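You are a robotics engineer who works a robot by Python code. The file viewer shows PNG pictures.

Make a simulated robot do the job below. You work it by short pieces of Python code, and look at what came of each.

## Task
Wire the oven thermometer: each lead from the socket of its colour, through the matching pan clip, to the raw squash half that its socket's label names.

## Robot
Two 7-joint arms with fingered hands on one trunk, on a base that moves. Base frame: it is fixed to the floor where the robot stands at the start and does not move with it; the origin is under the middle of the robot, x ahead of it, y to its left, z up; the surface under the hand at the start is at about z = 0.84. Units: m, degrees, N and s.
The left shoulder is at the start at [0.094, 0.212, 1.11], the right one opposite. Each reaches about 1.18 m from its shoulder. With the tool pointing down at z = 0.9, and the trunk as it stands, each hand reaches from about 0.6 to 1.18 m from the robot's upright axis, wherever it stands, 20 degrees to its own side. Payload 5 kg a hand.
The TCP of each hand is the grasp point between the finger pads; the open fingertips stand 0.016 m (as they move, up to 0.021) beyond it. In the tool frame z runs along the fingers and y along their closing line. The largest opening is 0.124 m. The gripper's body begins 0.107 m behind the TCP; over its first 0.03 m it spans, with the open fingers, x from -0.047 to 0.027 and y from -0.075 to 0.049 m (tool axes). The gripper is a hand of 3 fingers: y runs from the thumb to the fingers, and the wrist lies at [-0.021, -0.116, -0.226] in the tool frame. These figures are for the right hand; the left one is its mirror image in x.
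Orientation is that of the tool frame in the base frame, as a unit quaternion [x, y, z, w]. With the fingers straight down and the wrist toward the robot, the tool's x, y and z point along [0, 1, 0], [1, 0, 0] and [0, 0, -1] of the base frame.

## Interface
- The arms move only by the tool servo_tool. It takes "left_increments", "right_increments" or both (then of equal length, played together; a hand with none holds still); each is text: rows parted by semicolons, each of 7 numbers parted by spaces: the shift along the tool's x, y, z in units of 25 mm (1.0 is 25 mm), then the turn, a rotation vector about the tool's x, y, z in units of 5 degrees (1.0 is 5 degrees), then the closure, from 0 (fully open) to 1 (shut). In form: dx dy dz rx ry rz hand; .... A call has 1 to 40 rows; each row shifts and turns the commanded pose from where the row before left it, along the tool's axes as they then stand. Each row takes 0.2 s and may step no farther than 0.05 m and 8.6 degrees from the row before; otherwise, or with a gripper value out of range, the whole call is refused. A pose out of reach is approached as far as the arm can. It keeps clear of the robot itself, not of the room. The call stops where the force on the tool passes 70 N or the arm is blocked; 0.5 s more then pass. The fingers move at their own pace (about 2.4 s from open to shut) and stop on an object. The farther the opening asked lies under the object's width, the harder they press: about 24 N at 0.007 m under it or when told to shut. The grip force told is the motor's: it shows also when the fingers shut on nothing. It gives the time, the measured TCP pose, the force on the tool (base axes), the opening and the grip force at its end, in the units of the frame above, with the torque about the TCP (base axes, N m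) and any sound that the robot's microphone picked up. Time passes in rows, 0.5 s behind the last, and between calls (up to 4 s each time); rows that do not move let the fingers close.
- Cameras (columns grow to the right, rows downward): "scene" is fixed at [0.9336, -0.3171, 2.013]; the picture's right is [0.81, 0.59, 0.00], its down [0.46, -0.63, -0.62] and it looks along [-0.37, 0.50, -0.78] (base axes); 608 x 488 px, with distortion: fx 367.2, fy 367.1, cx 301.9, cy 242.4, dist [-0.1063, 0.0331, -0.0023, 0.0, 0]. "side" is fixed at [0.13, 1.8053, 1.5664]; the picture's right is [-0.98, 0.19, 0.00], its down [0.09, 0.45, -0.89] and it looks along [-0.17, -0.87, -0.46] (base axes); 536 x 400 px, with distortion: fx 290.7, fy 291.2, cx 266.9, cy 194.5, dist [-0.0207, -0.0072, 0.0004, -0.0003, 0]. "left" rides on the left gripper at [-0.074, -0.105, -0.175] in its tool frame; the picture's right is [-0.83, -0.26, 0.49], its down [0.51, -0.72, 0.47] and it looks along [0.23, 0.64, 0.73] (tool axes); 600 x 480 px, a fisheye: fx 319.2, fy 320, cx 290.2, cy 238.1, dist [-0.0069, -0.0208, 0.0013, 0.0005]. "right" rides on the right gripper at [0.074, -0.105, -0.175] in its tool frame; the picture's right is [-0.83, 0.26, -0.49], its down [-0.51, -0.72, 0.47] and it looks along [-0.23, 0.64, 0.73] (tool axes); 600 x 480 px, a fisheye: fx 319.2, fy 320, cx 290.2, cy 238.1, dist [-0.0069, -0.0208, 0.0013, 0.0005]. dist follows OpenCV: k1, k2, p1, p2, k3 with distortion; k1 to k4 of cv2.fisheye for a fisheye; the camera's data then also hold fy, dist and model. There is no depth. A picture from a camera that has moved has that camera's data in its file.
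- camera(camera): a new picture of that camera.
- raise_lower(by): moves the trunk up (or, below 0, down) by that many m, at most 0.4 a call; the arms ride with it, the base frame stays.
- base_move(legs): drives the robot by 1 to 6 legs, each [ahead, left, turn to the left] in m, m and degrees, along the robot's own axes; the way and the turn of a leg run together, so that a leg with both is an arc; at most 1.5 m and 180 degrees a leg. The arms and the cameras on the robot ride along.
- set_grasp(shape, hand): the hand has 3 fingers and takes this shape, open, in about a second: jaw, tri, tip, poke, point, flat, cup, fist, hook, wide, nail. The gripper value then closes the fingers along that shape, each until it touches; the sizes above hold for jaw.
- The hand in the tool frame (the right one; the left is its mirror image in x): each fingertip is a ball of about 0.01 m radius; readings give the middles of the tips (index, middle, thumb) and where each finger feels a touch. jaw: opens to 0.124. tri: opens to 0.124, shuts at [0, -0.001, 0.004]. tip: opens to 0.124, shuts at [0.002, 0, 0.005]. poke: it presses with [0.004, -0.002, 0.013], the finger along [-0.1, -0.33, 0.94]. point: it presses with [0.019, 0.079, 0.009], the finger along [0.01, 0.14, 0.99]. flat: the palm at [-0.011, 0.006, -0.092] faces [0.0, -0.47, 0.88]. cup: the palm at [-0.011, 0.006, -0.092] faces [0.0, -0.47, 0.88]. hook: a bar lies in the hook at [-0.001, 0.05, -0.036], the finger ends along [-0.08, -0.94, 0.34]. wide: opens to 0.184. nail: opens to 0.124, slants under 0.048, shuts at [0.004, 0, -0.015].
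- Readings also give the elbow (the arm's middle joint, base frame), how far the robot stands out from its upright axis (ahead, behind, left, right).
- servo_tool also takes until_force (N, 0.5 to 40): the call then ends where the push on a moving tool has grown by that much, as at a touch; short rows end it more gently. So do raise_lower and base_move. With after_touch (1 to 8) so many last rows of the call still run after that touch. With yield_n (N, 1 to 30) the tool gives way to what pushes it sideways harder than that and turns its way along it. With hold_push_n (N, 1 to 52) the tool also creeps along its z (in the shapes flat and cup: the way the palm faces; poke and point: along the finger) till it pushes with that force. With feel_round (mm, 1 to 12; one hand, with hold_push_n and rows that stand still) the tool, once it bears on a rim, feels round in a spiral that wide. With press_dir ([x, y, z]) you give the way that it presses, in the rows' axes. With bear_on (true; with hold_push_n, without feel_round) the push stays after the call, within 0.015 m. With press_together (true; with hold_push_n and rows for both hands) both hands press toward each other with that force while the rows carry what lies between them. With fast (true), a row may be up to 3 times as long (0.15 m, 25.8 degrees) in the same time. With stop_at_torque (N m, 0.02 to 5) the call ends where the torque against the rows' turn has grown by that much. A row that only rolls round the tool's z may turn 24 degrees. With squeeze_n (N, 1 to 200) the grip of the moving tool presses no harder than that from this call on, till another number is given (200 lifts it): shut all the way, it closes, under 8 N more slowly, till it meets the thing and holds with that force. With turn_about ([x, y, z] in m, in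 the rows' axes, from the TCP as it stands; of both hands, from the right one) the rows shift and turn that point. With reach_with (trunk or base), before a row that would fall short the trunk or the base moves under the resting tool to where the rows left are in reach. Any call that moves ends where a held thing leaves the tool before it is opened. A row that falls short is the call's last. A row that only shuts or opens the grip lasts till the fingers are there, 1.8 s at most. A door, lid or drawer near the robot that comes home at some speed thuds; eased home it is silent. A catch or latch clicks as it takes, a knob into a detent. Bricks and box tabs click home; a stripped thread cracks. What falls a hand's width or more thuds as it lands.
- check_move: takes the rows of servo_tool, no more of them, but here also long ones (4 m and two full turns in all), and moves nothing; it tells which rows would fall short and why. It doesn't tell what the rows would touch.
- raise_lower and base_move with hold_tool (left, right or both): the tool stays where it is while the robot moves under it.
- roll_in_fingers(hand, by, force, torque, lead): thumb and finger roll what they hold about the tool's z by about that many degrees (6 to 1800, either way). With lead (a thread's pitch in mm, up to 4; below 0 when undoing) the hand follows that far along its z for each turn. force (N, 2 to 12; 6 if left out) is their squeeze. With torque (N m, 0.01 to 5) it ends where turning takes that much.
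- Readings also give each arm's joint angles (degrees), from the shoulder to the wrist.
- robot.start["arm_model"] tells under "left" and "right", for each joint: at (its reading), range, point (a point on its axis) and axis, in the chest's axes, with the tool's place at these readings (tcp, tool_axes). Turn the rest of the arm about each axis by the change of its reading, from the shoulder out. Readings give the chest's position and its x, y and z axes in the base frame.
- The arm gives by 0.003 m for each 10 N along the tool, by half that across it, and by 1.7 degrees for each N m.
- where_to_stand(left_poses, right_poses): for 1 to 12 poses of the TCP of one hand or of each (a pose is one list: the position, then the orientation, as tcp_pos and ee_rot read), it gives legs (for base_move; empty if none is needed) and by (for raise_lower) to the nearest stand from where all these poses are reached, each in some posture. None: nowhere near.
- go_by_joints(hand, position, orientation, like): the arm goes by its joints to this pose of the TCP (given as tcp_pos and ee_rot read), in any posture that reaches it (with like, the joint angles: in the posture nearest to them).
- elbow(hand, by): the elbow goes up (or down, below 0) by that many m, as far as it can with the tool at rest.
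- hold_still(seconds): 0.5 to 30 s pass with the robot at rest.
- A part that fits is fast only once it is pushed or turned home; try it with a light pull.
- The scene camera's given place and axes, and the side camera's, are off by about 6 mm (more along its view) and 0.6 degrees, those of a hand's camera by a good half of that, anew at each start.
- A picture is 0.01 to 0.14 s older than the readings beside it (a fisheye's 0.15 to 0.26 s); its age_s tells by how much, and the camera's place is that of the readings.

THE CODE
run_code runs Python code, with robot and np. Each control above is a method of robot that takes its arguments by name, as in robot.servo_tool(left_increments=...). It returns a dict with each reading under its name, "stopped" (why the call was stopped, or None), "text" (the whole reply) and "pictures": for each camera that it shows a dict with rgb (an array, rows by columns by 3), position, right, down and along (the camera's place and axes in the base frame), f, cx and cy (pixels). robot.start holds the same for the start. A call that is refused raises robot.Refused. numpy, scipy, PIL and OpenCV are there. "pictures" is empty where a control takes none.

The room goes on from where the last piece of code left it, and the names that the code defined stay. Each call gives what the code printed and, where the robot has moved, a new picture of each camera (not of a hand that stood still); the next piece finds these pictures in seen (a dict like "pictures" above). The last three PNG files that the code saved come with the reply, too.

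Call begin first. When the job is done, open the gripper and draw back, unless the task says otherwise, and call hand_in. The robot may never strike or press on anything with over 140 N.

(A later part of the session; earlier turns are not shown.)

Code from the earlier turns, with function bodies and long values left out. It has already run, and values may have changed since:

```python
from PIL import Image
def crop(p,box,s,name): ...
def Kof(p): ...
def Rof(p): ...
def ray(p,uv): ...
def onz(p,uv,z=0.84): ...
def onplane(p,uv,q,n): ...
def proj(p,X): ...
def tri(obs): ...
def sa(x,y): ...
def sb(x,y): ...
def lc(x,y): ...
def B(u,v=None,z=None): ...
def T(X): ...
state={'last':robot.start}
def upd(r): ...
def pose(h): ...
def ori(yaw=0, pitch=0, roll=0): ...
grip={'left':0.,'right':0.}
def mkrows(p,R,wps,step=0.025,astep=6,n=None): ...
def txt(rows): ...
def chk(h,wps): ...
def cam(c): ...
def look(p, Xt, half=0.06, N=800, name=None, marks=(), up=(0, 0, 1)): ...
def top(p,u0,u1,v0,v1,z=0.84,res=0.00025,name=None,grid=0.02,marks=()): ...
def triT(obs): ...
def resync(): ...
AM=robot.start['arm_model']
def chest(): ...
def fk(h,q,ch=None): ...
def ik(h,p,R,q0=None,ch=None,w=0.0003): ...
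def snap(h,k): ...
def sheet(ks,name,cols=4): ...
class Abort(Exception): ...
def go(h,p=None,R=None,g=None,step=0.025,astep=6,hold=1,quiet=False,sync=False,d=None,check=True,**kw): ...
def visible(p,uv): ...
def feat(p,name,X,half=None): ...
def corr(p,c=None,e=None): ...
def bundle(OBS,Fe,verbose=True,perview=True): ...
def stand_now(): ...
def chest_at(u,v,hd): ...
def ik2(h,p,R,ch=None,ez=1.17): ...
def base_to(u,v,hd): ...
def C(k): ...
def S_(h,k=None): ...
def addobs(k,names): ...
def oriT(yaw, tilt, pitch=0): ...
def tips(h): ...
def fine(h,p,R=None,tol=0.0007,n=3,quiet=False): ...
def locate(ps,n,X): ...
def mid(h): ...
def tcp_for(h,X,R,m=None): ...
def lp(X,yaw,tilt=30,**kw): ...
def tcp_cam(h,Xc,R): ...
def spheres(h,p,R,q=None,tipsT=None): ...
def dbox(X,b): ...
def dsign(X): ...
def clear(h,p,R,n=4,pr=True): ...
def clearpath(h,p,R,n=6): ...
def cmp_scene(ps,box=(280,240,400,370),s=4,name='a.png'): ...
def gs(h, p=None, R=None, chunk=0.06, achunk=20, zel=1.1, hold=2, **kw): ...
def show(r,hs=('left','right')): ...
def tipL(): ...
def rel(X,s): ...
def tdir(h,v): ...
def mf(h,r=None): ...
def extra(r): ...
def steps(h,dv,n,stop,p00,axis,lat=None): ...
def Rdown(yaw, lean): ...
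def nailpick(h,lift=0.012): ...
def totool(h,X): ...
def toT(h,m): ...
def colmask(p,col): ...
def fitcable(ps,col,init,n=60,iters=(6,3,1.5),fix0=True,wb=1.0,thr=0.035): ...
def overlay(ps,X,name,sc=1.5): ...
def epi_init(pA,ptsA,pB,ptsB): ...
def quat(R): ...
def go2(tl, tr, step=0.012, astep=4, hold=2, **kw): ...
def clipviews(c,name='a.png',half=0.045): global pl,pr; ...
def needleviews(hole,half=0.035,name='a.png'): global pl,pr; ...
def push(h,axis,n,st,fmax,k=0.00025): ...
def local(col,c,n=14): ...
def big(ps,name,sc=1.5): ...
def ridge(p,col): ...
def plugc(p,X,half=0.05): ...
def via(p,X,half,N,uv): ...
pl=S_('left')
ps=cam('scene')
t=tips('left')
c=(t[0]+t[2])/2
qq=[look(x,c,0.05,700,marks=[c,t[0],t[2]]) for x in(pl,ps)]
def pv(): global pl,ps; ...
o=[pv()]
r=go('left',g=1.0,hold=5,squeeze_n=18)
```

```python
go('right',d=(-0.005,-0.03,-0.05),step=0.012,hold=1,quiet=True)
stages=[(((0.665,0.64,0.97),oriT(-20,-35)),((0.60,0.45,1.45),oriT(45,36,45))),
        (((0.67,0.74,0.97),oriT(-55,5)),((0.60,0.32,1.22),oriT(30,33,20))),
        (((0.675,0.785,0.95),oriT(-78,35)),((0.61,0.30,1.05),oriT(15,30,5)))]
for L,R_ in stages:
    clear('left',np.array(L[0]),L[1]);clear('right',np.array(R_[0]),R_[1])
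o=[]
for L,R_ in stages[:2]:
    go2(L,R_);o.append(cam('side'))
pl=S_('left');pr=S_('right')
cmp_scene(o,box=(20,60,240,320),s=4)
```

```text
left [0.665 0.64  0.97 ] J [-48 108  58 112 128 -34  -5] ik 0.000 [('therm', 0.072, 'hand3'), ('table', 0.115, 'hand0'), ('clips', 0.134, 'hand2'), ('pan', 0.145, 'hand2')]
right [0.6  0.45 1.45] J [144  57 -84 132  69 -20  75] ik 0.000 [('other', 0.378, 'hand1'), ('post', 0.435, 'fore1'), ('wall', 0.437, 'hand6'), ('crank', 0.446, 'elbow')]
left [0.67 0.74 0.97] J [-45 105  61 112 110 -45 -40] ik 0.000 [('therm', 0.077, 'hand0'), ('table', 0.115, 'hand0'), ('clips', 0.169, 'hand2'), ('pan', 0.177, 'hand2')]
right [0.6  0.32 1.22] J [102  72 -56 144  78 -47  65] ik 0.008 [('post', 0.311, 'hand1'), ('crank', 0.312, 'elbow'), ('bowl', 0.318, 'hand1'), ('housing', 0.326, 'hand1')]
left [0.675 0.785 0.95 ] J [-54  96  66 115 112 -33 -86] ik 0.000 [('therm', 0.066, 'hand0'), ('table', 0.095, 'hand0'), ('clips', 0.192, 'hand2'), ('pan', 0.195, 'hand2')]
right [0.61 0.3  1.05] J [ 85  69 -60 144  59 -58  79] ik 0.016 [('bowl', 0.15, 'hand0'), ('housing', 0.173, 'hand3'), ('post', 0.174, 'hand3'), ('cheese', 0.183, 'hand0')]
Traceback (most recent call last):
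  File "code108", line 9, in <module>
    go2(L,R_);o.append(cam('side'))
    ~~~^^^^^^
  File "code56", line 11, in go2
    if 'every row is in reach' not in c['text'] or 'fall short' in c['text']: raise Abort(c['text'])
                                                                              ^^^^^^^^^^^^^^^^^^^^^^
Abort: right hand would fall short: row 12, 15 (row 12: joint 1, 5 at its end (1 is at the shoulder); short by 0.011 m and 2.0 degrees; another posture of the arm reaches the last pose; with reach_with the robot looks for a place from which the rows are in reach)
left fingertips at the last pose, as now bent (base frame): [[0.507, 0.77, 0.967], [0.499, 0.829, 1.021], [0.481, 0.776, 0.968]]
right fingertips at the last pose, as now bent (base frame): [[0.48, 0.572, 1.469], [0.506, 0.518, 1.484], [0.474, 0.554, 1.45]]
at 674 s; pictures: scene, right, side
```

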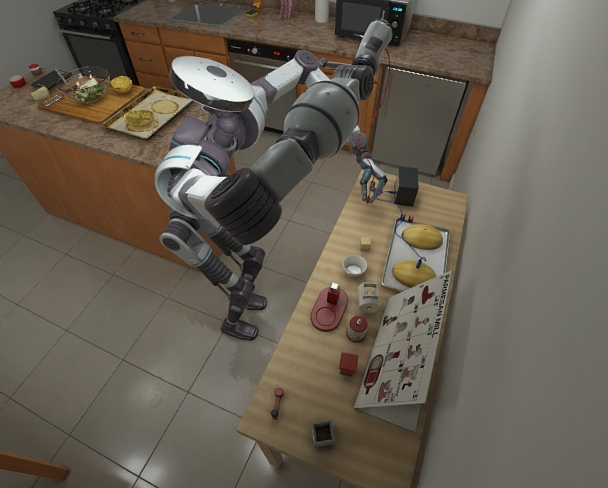

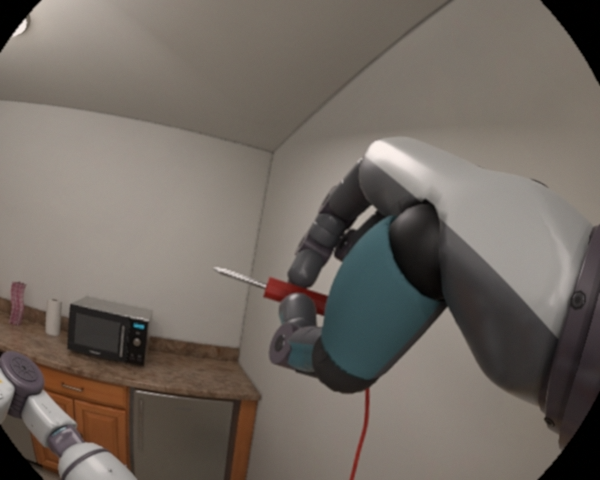

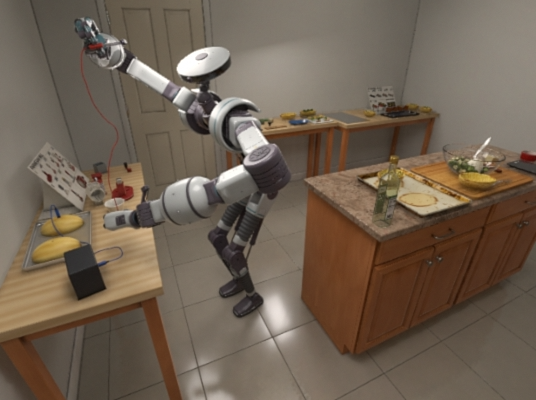

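```python
print(AM['right']['range'],AM['left']['range'],state['last']['right_joint angles'])
for wps in ([((0.68,0.45,1.45),oriT(45,36,45)),((0.68,0.33,1.22),oriT(35,33,20)),((0.68,0.33,1.05),oriT(25,30,5)),((0.68,0.53,0.86),oriT(20,30,0))],
            [((0.72,0.42,1.45),oriT(50,36,45)),((0.70,0.30,1.22),oriT(45,33,20)),((0.68,0.33,1.05),oriT(40,30,5)),((0.68,0.55,0.86),oriT(35,30,0))]):
    chk('right',wps)
    for p,R in wps: clear('right',np.array(p),R)
```

```text
[[-66.0, 170.0], [-23.0, 147.0], [-147.0, 147.0], [2.0, 144.0], [-164.0, 164.0], [-115.0, 115.0], [-172.0, 172.0]] [[-66.0, 170.0], [-23.0, 147.0], [-147.0, 147.0], [2.0, 144.0], [-164.0, 164.0], [-115.0, 115.0], [-172.0, 172.0]] [158.7, 39.6, -98.6, 113.2, 115.5, 3.2, 31.2]
every row is in reach
right fingertips at the last pose, as now bent (base frame): [[0.547, 0.679, 0.876], [0.562, 0.634, 0.916], [0.527, 0.661, 0.876]]
right [0.68 0.45 1.45] J [ 162   53 -112  122  101   -3   45] ik 0.000 [('wall', 0.357, 'hand6'), ('other', 0.39, 'hand1'), ('post', 0.468, 'fore1'), ('sign', 0.475, 'wr')]
right [0.68 0.33 1.22] J [ 154   68 -117  134   86  -23   55] ik 0.000 [('housing', 0.295, 'hand1'), ('post', 0.303, 'hand4'), ('bowl', 0.308, 'hand1'), ('cheese', 0.325, 'hand1')]
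right [0.68 0.33 1.05] J [ 132   65 -111  135   58  -37   82] ik 0.000 [('bowl', 0.143, 'hand1'), ('cheese', 0.162, 'hand0'), ('housing', 0.165, 'hand3'), ('post', 0.183, 'hand4')]
right [0.68 0.53 0.86] J [ 99  35 -98 119  30 -52 103] ik 0.000 [('table', 0.005, 'hand0'), ('cheese', 0.041, 'hand7'), ('post', 0.043, 'fore1'), ('other', 0.049, 'hand6')]
every row is in reach
right fingertips at the last pose, as now bent (base frame): [[0.541, 0.701, 0.876], [0.566, 0.661, 0.916], [0.526, 0.678, 0.876]]
right [0.72 0.42 1.45] J [137  57 -84 115 130 -19   6] ik 0.000 [('wall', 0.313, 'hand6'), ('sign', 0.403, 'fore1'), ('crank', 0.411, 'elbow'), ('post', 0.412, 'fore1')]
right [0.7  0.3  1.22] J [ 146   71 -111  126  123  -28   12] ik 0.000 [('housing', 0.278, 'hand1'), ('post', 0.289, 'hand4'), ('sign', 0.302, 'hand3'), ('bowl', 0.308, 'hand1')]
right [0.68 0.33 1.05] J [ 144   61 -126  129   88  -23   46] ik 0.000 [('bowl', 0.143, 'hand1'), ('cheese', 0.161, 'hand0'), ('housing', 0.17, 'hand1'), ('post', 0.177, 'hand4')]
right [0.68 0.55 0.86] J [ 103   34 -101  113   44  -38   84] ik 0.000 [('table', 0.005, 'hand0'), ('other', 0.025, 'hand6'), ('cheese', 0.054, 'hand7'), ('post', 0.057, 'fore1')]
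at 674 s; pictures: scene, side
```

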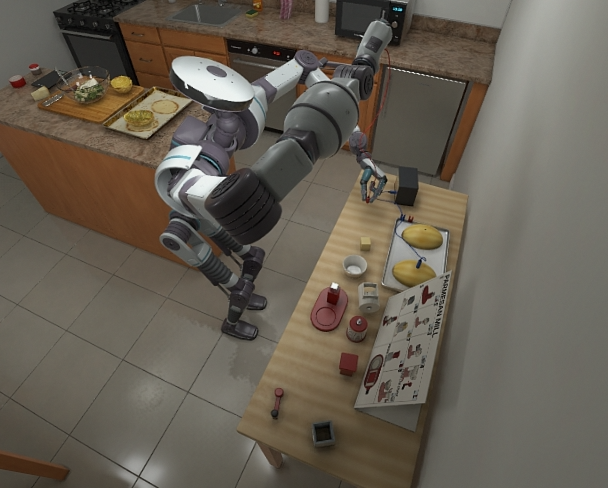

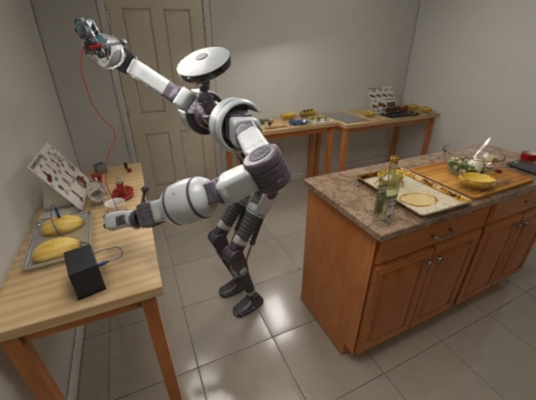

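```python
stages=[(((0.665,0.64,0.97),oriT(-20,-35)),((0.71,0.42,1.45),oriT(48,36,42))),
        (((0.67,0.74,0.97),oriT(-55,5)),((0.69,0.30,1.22),oriT(40,33,18)))]
o=[]
for L,R_ in stages:
    go2(L,R_);o.append(cam('side'))
pl=S_('left');pr=S_('right')
cmp_scene(o,box=(20,60,240,320),s=4)
```

```text
left T [0.6645 0.6397 0.9699] z [-0.195 -0.538 -0.82 ] y [ 0.938 -0.346  0.004] F [ 0.2  0.4 -0.3] gap 0.0053 gf 17.8 J [-44 109  52 112 131 -32  -8] el [0.23 0.99 1.29] [[-0.0033, 0.0057, 0.0046], None, [-0.0003, -0.0072, 0.0036]]
right T [0.7122 0.4172 1.4509] z [-0.086  0.797 -0.598] y [0.495 0.555 0.668] F [-0.1 -0.3 -0.8] gap 0.0048 gf 11.3 J [138  57 -83 115 122 -22  16] el [ 0.54 -0.22  1.36] [[0.003, 0.0047, -0.0079], None, [0.0036, -0.0092, -0.0092]]
left T [0.67   0.7395 0.9692] z [ 0.074  0.052 -0.996] y [ 0.572 -0.821 -0.001] F [-0.3  0.2 -0.2] gap 0.0062 gf 18.1 J [-37 106  53 112 112 -43 -41] el [0.21 0.99 1.3 ] [[-0.0016, 0.0063, 0.0051], None, [-0.0004, -0.0081, 0.0037]]
right T [0.6908 0.2976 1.2204] z [-0.157  0.584 -0.796] y [0.729 0.613 0.306] F [-0.1 -0.  -0.9] gap 0.0045 gf 10.2 J [ 139   72 -100  129  108  -32   30] el [ 0.45 -0.31  1.31] [[0.0013, 0.0042, -0.008], None, [0.002, -0.0088, -0.0112]]
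at 685 s; pictures: scene, right, left, side, a.png
```

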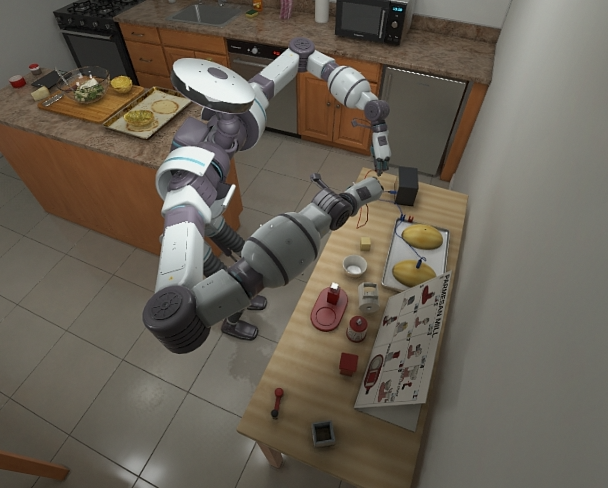

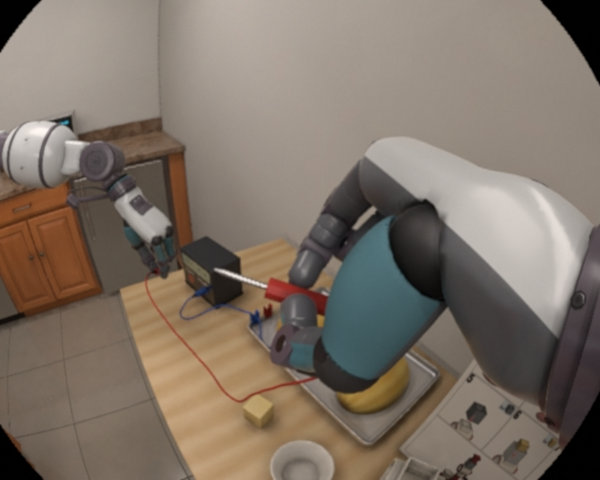

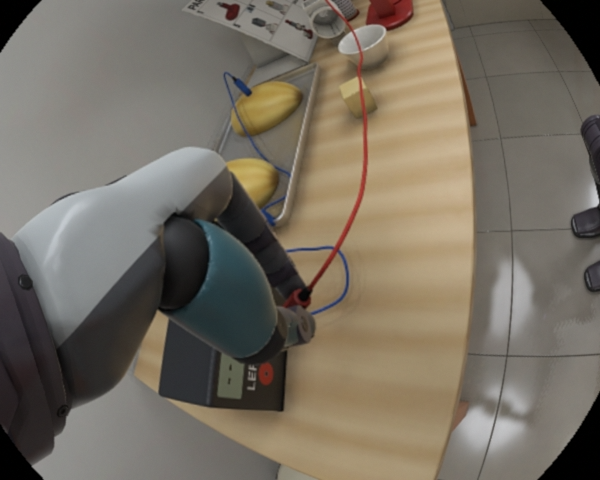

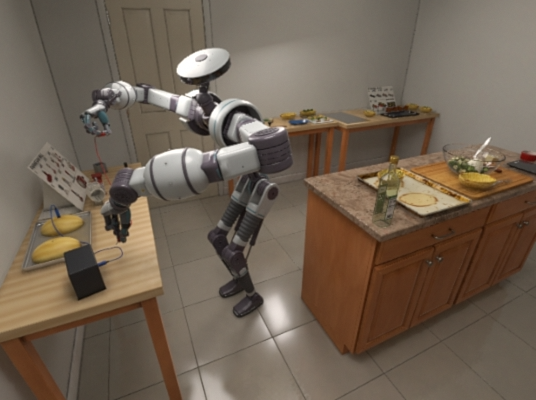

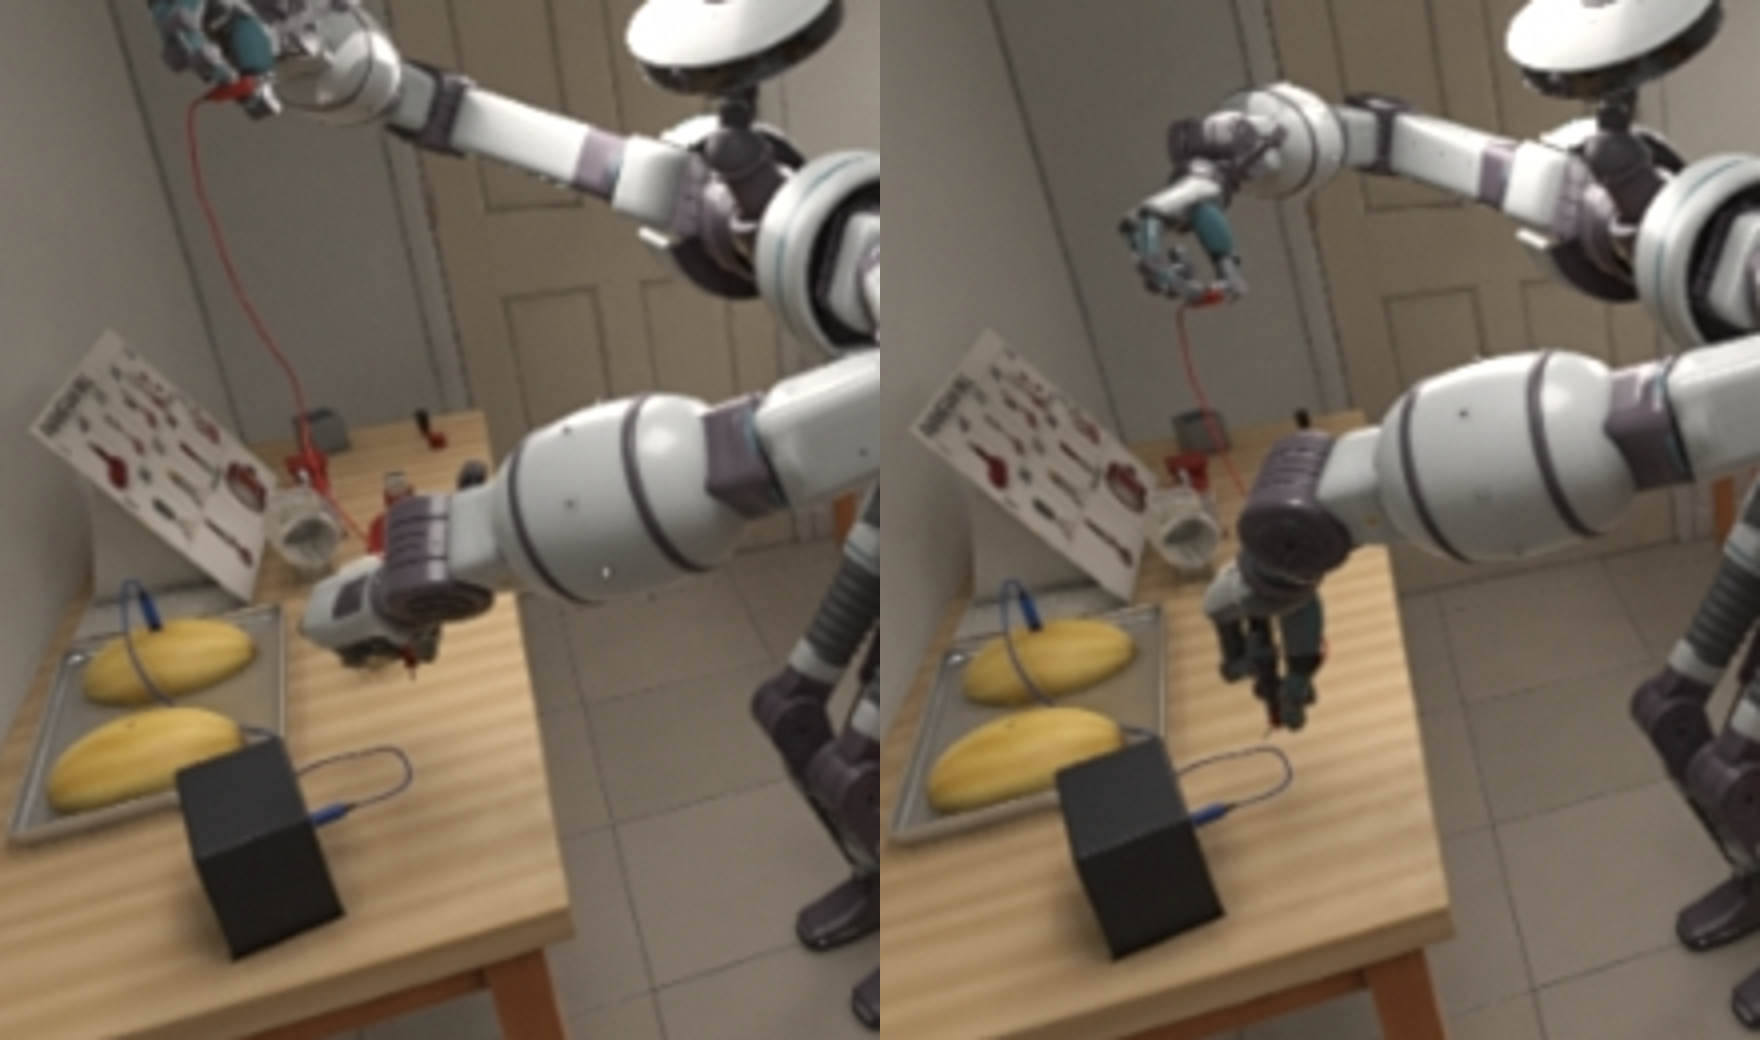

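```python
RI=oriT(-78,35)
go2(((0.675,0.783,0.93),RI),((0.65,0.32,1.12),oriT(28,31,8)))
p1=cam('scene');l1=S_('left')
clear('right',np.array((0.64,0.37,1.0)),oriT(20,30,0))
gs('right',(0.64,0.37,1.0),oriT(20,30,0),step=0.012,zel=1.15)
p2=cam('scene');l2=S_('left')
big([l1,l2],'a.png')
```

```text
left T [0.6755 0.7819 0.9299] z [ 0.562  0.12  -0.818] y [ 0.209 -0.978  0.   ] F [ 0.  -0.2  0. ] gap 0.0061 gf 18.2 J [-44  97  54 115 114 -29 -87] el [0.14 1.   1.25] [[-0.0015, 0.0065, 0.0048], None, [-0.0013, -0.0079, 0.0034]]
right T [0.6508 0.3182 1.12  ] z [-0.137  0.516 -0.846] y [0.873 0.466 0.143] F [-0.3  0.2 -0.1] gap 0.0045 gf 10.6 J [ 138   70 -108  139   70  -37   73] el [ 0.47 -0.29  1.31] [[0.0026, 0.0042, -0.008], None, [0.0032, -0.0088, -0.0102]]
right [0.64 0.37 1.  ] J [ 123   58 -106  139   46  -47  100] ik 0.000 [('bowl', 0.106, 'hand0'), ('cheese', 0.109, 'hand0'), ('table', 0.145, 'hand0'), ('housing', 0.169, 'hand6')]
right T [0.6409 0.3684 1.0005] z [-0.173  0.473 -0.864] y [0.939 0.345 0.   ] F [ 0.1  0.1 -0.2] gap 0.0046 gf 11.0 J [ 124   58 -109  139   46  -46  100] el [ 0.55 -0.23  1.27] [[0.0017, 0.0041, -0.0081], None, [0.0015, -0.009, -0.0103]]
at 692 s; pictures: scene, right, left, side, a.png
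```

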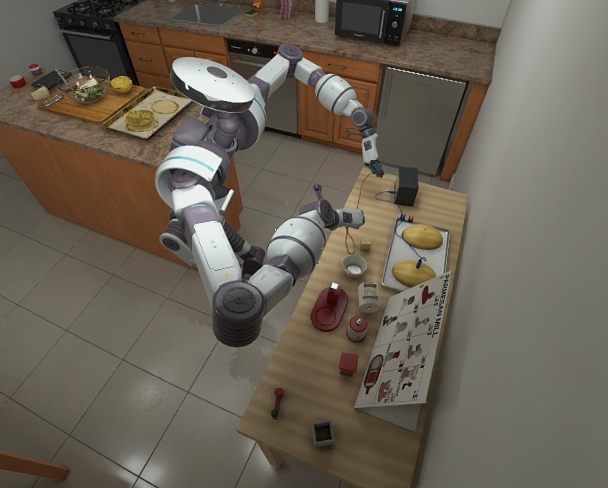

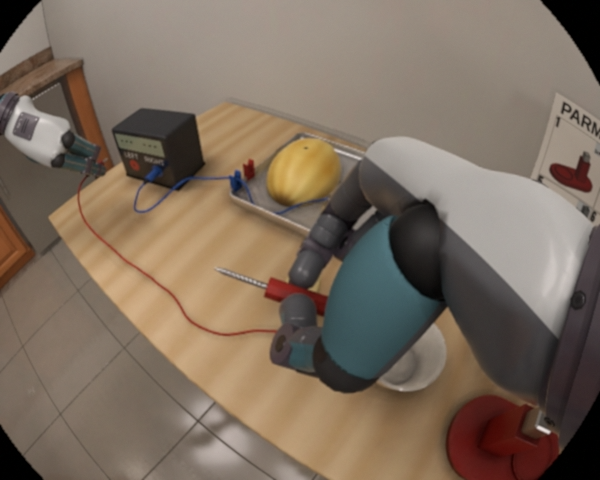

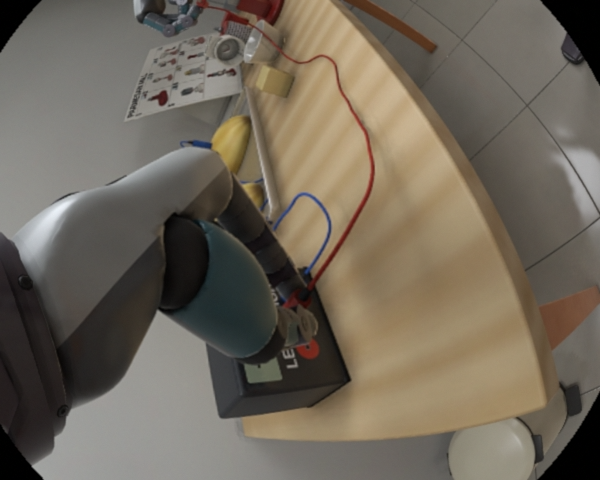

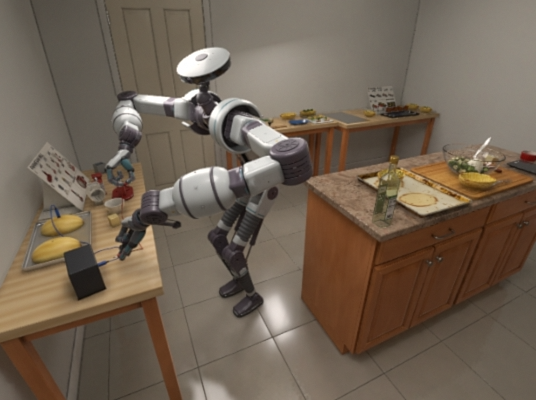

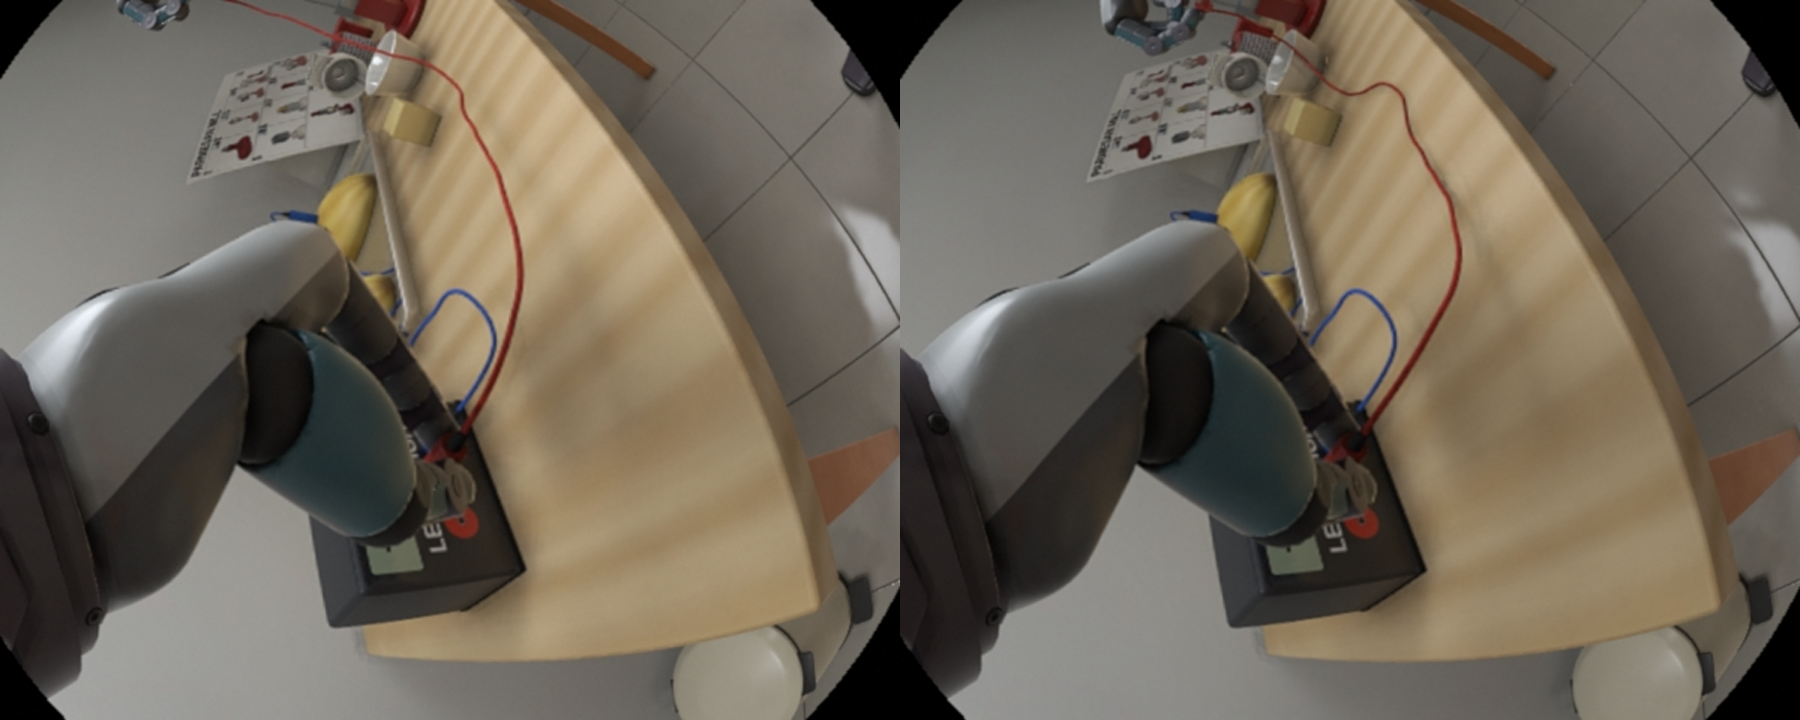

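```python
RD=oriT(20,30,0)
for p in [(0.675,0.47,0.96),(0.685,0.555,0.90),(0.685,0.555,0.84)]: clear('right',np.array(p),RD)
gs('right',(0.675,0.47,0.96),RD,step=0.012,zel=1.15)
gs('right',(0.685,0.555,0.90),RD,step=0.010,zel=1.15)
clear('right',np.array((0.685,0.555,0.84)),RD)
pl=S_('left');pr=S_('right')
t=tips('right');c=(t[0]+t[2])/2
Image.fromarray(np.hstack([look(x,c,0.09,800,marks=[c])['vis'] for x in(pl,pr)])).save('a.png')
```

```text
right [0.675 0.47  0.96 ] J [ 117   43 -105  129   40  -49  106] ik 0.000 [('cheese', 0.076, 'hand0'), ('table', 0.105, 'hand0'), ('pan', 0.13, 'hand3'), ('bowl', 0.134, 'hand4')]
right [0.685 0.555 0.9  ] J [ 110   31 -105  119   33  -50  111] ik 0.000 [('table', 0.045, 'hand0'), ('pan', 0.077, 'hand3'), ('cheese', 0.088, 'hand7'), ('clips', 0.088, 'hand2')]
right [0.685 0.555 0.84 ] J [ 104   31 -106  115   27  -48  111] ik 0.000 [('table', -0.015, 'hand0'), ('cheese', 0.039, 'hand7'), ('pan', 0.05, 'hand6'), ('post', 0.05, 'fore1')]
right T [0.676  0.4683 0.9591] z [-0.176  0.471 -0.864] y [ 0.937  0.349 -0.   ] F [ 0.4 -0.  -0.3] gap 0.0044 gf 10.5 J [ 118   43 -107  128   40  -48  107] el [ 0.63 -0.13  1.25] [[0.0013, 0.0044, -0.0076], None, [0.0026, -0.0095, -0.0106]]
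right T [0.6827 0.5533 0.8991] z [-0.176  0.471 -0.864] y [ 0.937  0.349 -0.   ] F [0.3 0.1 0.4] gap 0.0041 gf 10.9 J [ 111   31 -106  119   34  -49  111] el [ 0.66 -0.04  1.2 ] [[0.0029, 0.0043, -0.007], None, [0.0032, -0.0076, -0.0106]]
right [0.685 0.555 0.84 ] J [ 106   30 -107  115   27  -48  113] ik 0.000 [('table', -0.015, 'hand0'), ('cheese', 0.039, 'hand7'), ('pan', 0.05, 'hand6'), ('post', 0.054, 'fore1')]
at 698 s; pictures: scene, right, side, a.png
```

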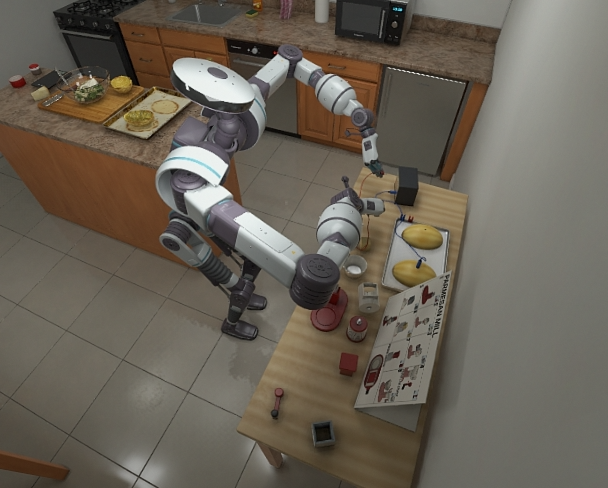

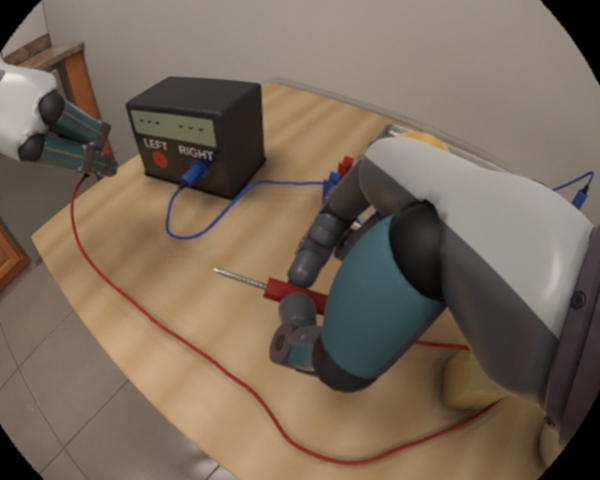

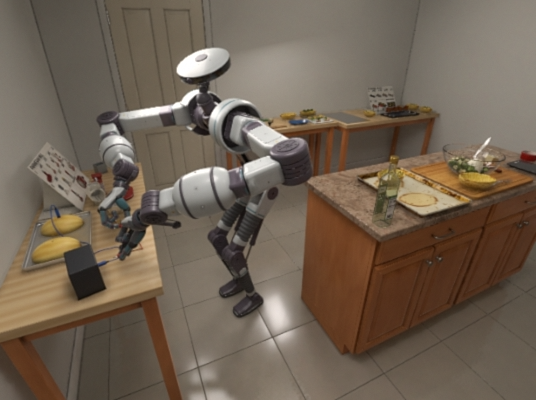

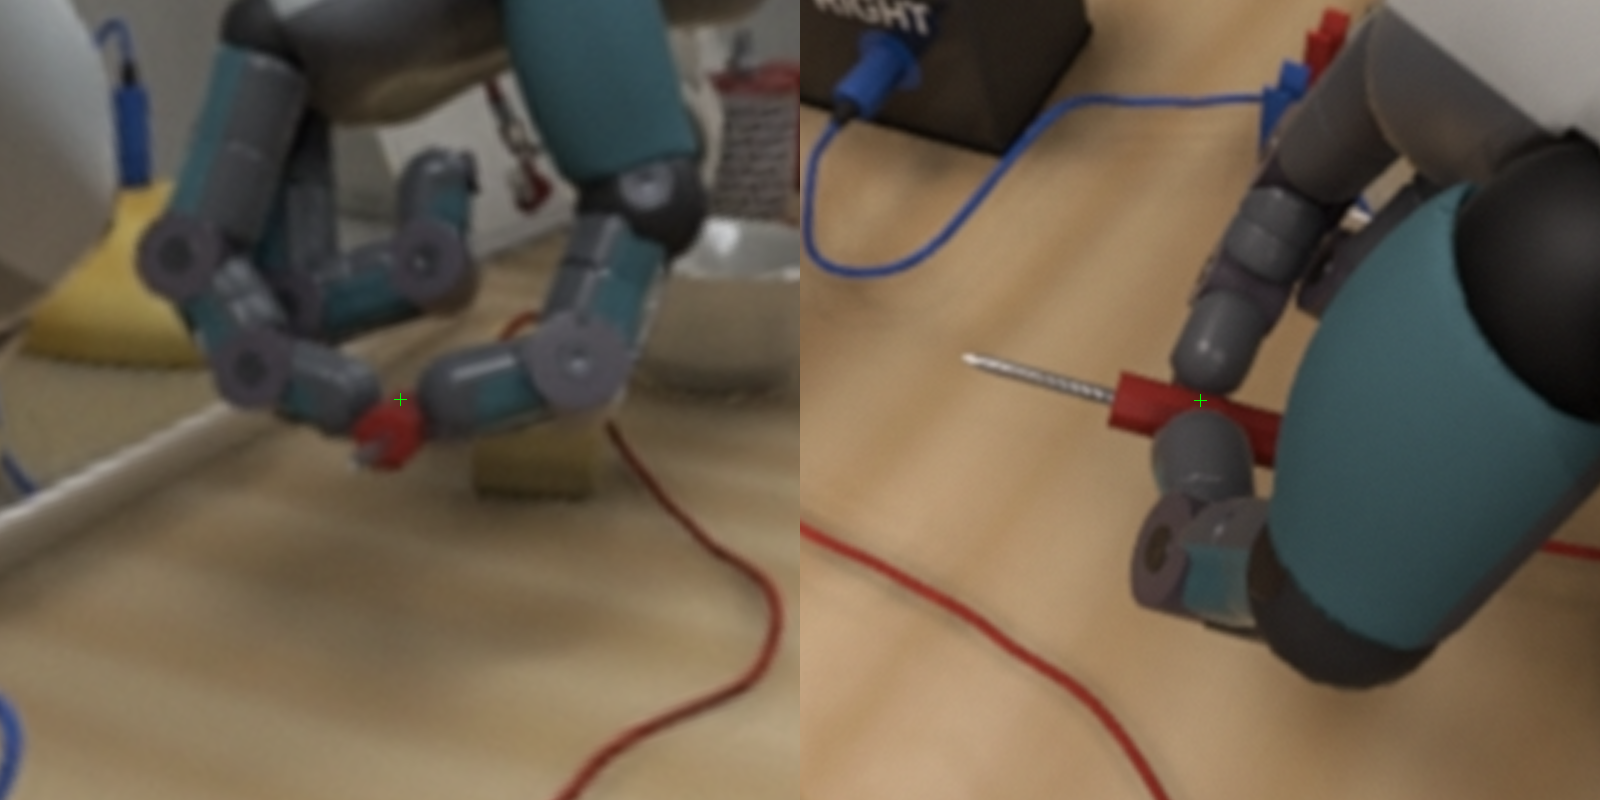

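```python
RD=oriT(12,30,0)
clear('right',np.array((0.672,0.575,0.84)),RD)
gs('right',(0.672,0.575,0.865),RD,step=0.008,zel=1.15)
r=go('right',d=(0,0,-0.032),step=0.0015,until_force=1.5,hold=2);print(tips('right'))
pl=S_('left');pr=S_('right')
t=tips('right');c=(t[0]+t[2])/2
Image.fromarray(np.hstack([look(x,c,0.09,800,marks=[c])['vis'] for x in(pl,pr)])).save('a.png')
```

```text
right [0.672 0.575 0.84 ] J [ 104   26 -105  117   23  -59  121] ik 0.000 [('table', -0.015, 'hand0'), ('cheese', 0.055, 'hand7'), ('post', 0.056, 'fore1'), ('pan', 0.065, 'hand6')]
right T [0.6708 0.5726 0.8633] z [-0.111  0.489 -0.865] y [ 0.977  0.215 -0.004] F [-0.2 -0.3 -0.3] gap 0.0041 gf 11.0 J [ 106   27 -105  118   26  -59  121] el [ 0.67 -0.    1.16] [[0.0031, 0.0036, -0.0069], None, [0.0023, -0.0073, -0.0113]]
   (resync; err 0.0075 0.5)
right T [0.6708 0.5742 0.8404] z [-0.112  0.488 -0.866] y [ 0.976  0.216 -0.005] F [-0.3  0.3  0. ] gap 0.004 gf 10.4 J [ 104   27 -106  117   24  -58  121] el [0.66 0.   1.14] [[0.0025, 0.0043, -0.0082], None, [0.0032, -0.0093, -0.0101]]
  stopped: stopped in row 19 (right hand): the force on the tool changed by as much as was asked; the commanded pose now lies on the row's line, as far along as the tool got {} t 703.9
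[[0.6823 0.5756 0.8559]
 [0.6792 0.5283 0.896 ]
 [0.6565 0.5663 0.8569]]
at 704 s; pictures: scene, right, side, a.png
```

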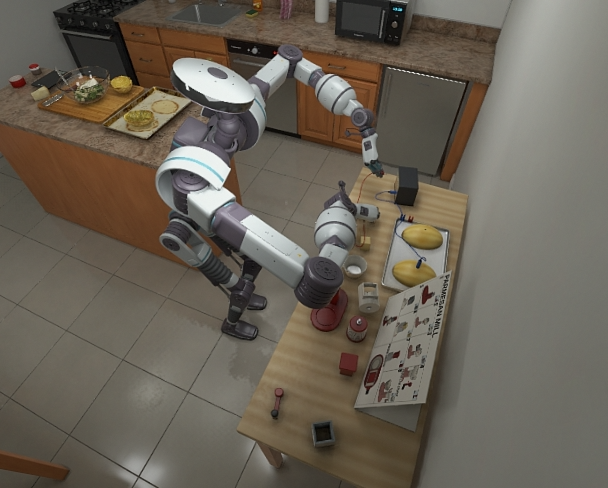

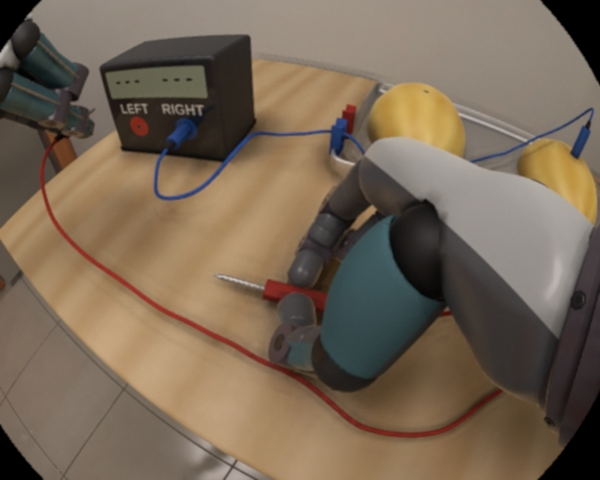

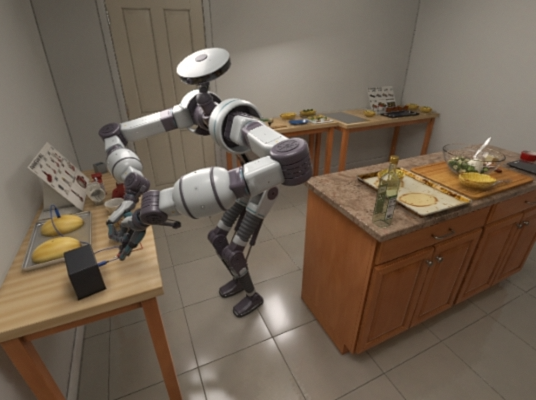

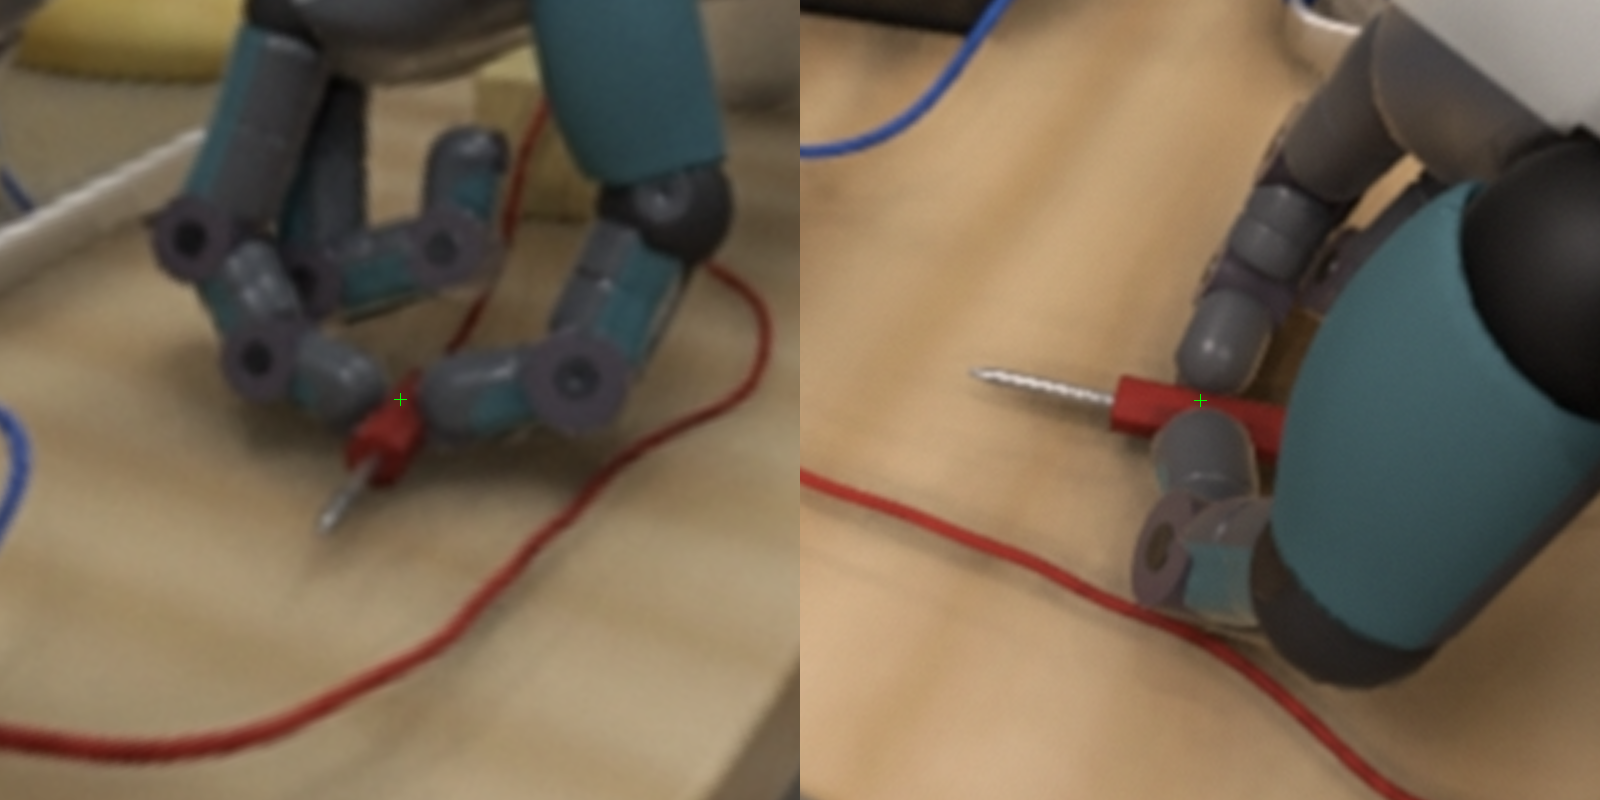

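```python
go('right',d=(0,0,-0.0015),step=0.001,hold=2,quiet=True)
go('right',g=0.8,hold=6)
go('right',d=(0,0,0.04),step=0.008,hold=1,quiet=True)
gs('right',(0.70,0.55,1.02),oriT(40,10,5),zel=1.15)
pl=S_('left');pr=S_('right')
top(pr,0.55,0.85,0.25,0.85,z=0.845,res=0.0005,name='a.png');
```

```text
right T [0.6717 0.5726 0.8393] z [-0.114  0.489 -0.865] y [ 0.976  0.216 -0.006] F [-0.2  0.2  0.3] gap 0.0253 gf 0.0 J [ 104   27 -106  117   24  -58  121] el [ 0.66 -0.    1.14] 
right T [0.7005 0.5491 1.02  ] z [-0.04   0.193 -0.98 ] y [0.764 0.638 0.094] F [-0.1  0.1 -0.1] gap 0.0255 gf 0.1 J [ 130   28 -109  118   54  -49   82] el [ 0.66 -0.01  1.35]
at 713 s; pictures: scene, right, side, a.png
```

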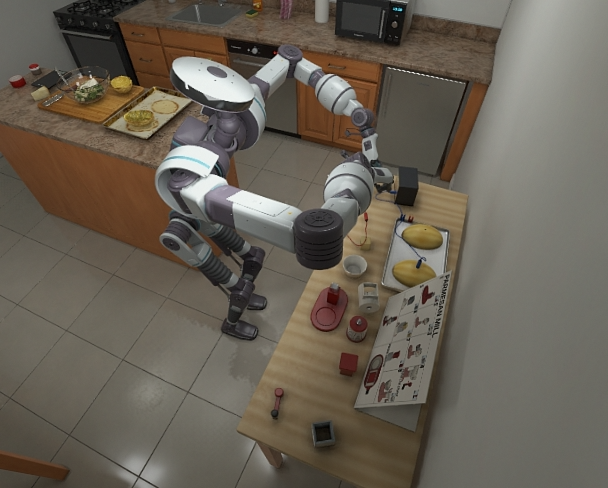

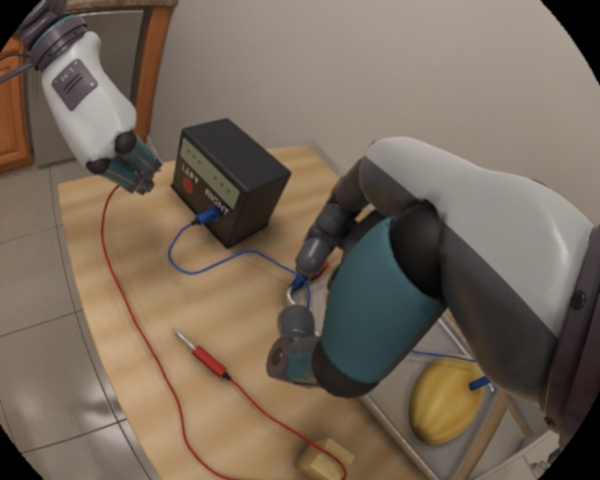

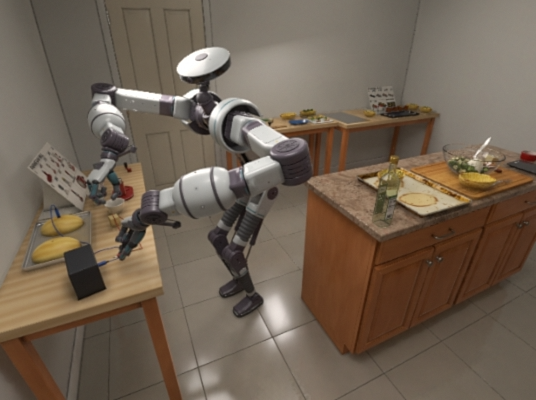

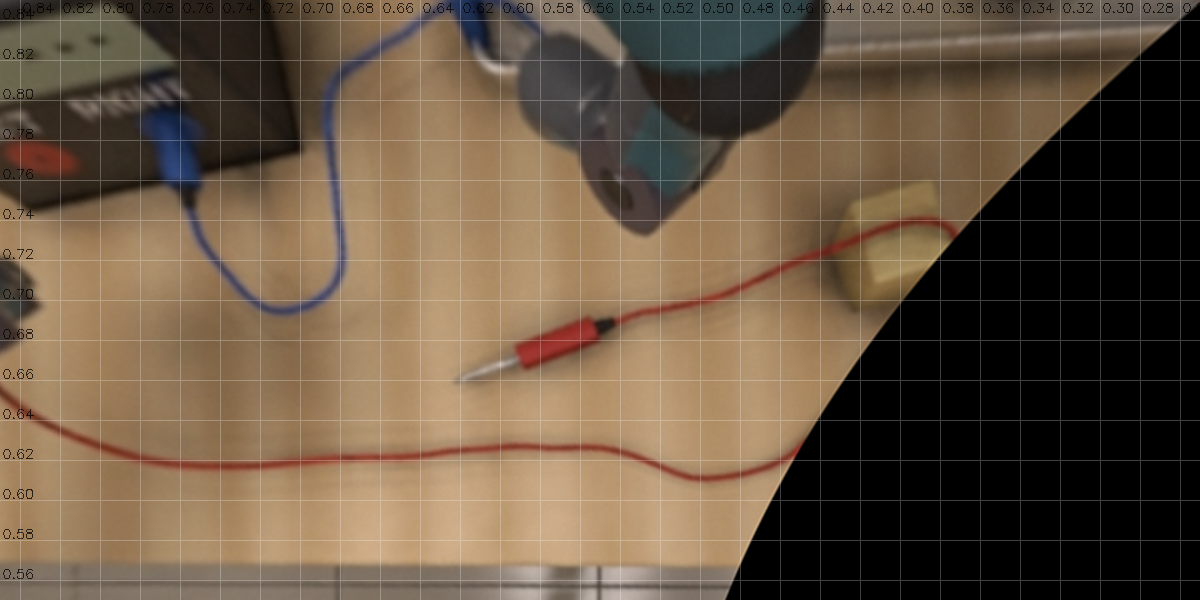

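```python
PS=[pl,pr]
sR=np.array([0.7515,0.7994,0.8765]);ax=np.array([np.cos(np.radians(12)),np.sin(np.radians(12)),0]);lat=np.cross([0,0,1],ax)
mP=np.array([-0.0015,-0.0007,0.0045])
p=tcp_for('left',sR-ax*0.055,RI,mP);clear('left',p,RI)
gs('right',(0.72,0.56,1.08),oriT(60,0,15),zel=1.15)
r=upd(robot.set_grasp(shape='tip',hand='right'));grip['right']=0;resync();go('right',g=0.95,hold=8,quiet=True,squeeze_n=200)
go('left',p,RI,step=0.008,hold=3);fine('left',p,RI)
Rc=ori(95,30);pc=tcp_cam('right',(0.76,0.61,1.09),Rc);print(pc);print(clearpath('right',pc,Rc))
```

```text
left [0.697 0.787 0.881] J [-56 102  59 110 119 -24 -95] ik 0.000 [('table', 0.026, 'hand0'), ('therm', 0.045, 'hand0'), ('pan', 0.157, 'hand2'), ('other', 0.161, 'hand6')]
right T [0.719  0.5586 1.0804] z [ 0.13   0.228 -0.965] y [0.482 0.836 0.262] F [-0.1  0.1  0. ] gap 0.0255 gf 0.1 J [ 136   30 -109  118   54  -37   63] el [ 0.65 -0.03  1.38] 
left T [0.6961 0.7876 0.8801] z [ 0.562  0.12  -0.818] y [ 0.208 -0.978 -0.001] F [-0.2  0.   0. ] gap 0.0062 gf 17.9 J [-56 102  58 110 120 -23 -96] el [0.18 1.   1.26] [[-0.0019, 0.0052, 0.0049], None, [-0.0011, -0.0078, 0.0036]]
left T [0.6951 0.7867 0.8813] z [ 0.557  0.121 -0.821] y [ 0.21  -0.978 -0.001] F [-0.2 -0.1 -0.1] gap 0.0062 gf 18.1 J [-50 103  52 110 123 -23 -98] el [0.18 1.   1.26] [[-0.0014, 0.0059, 0.0054], None, [-0.0004, -0.008, 0.0039]]
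[0.8182 0.7942 0.9909]
right [0.818 0.794 0.991] J [ 99   4 -77  63 115 -37 -51] ik 0.000 [('therm', 0.021, 'hand1'), ('post', 0.108, 'elbow'), ('other', 0.116, 'hand1'), ('housing', 0.117, 'fore0')]
[0.141, 0.107, 0.078, 0.053, 0.037, 0.021]
at 725 s; pictures: scene, right, left, side
```

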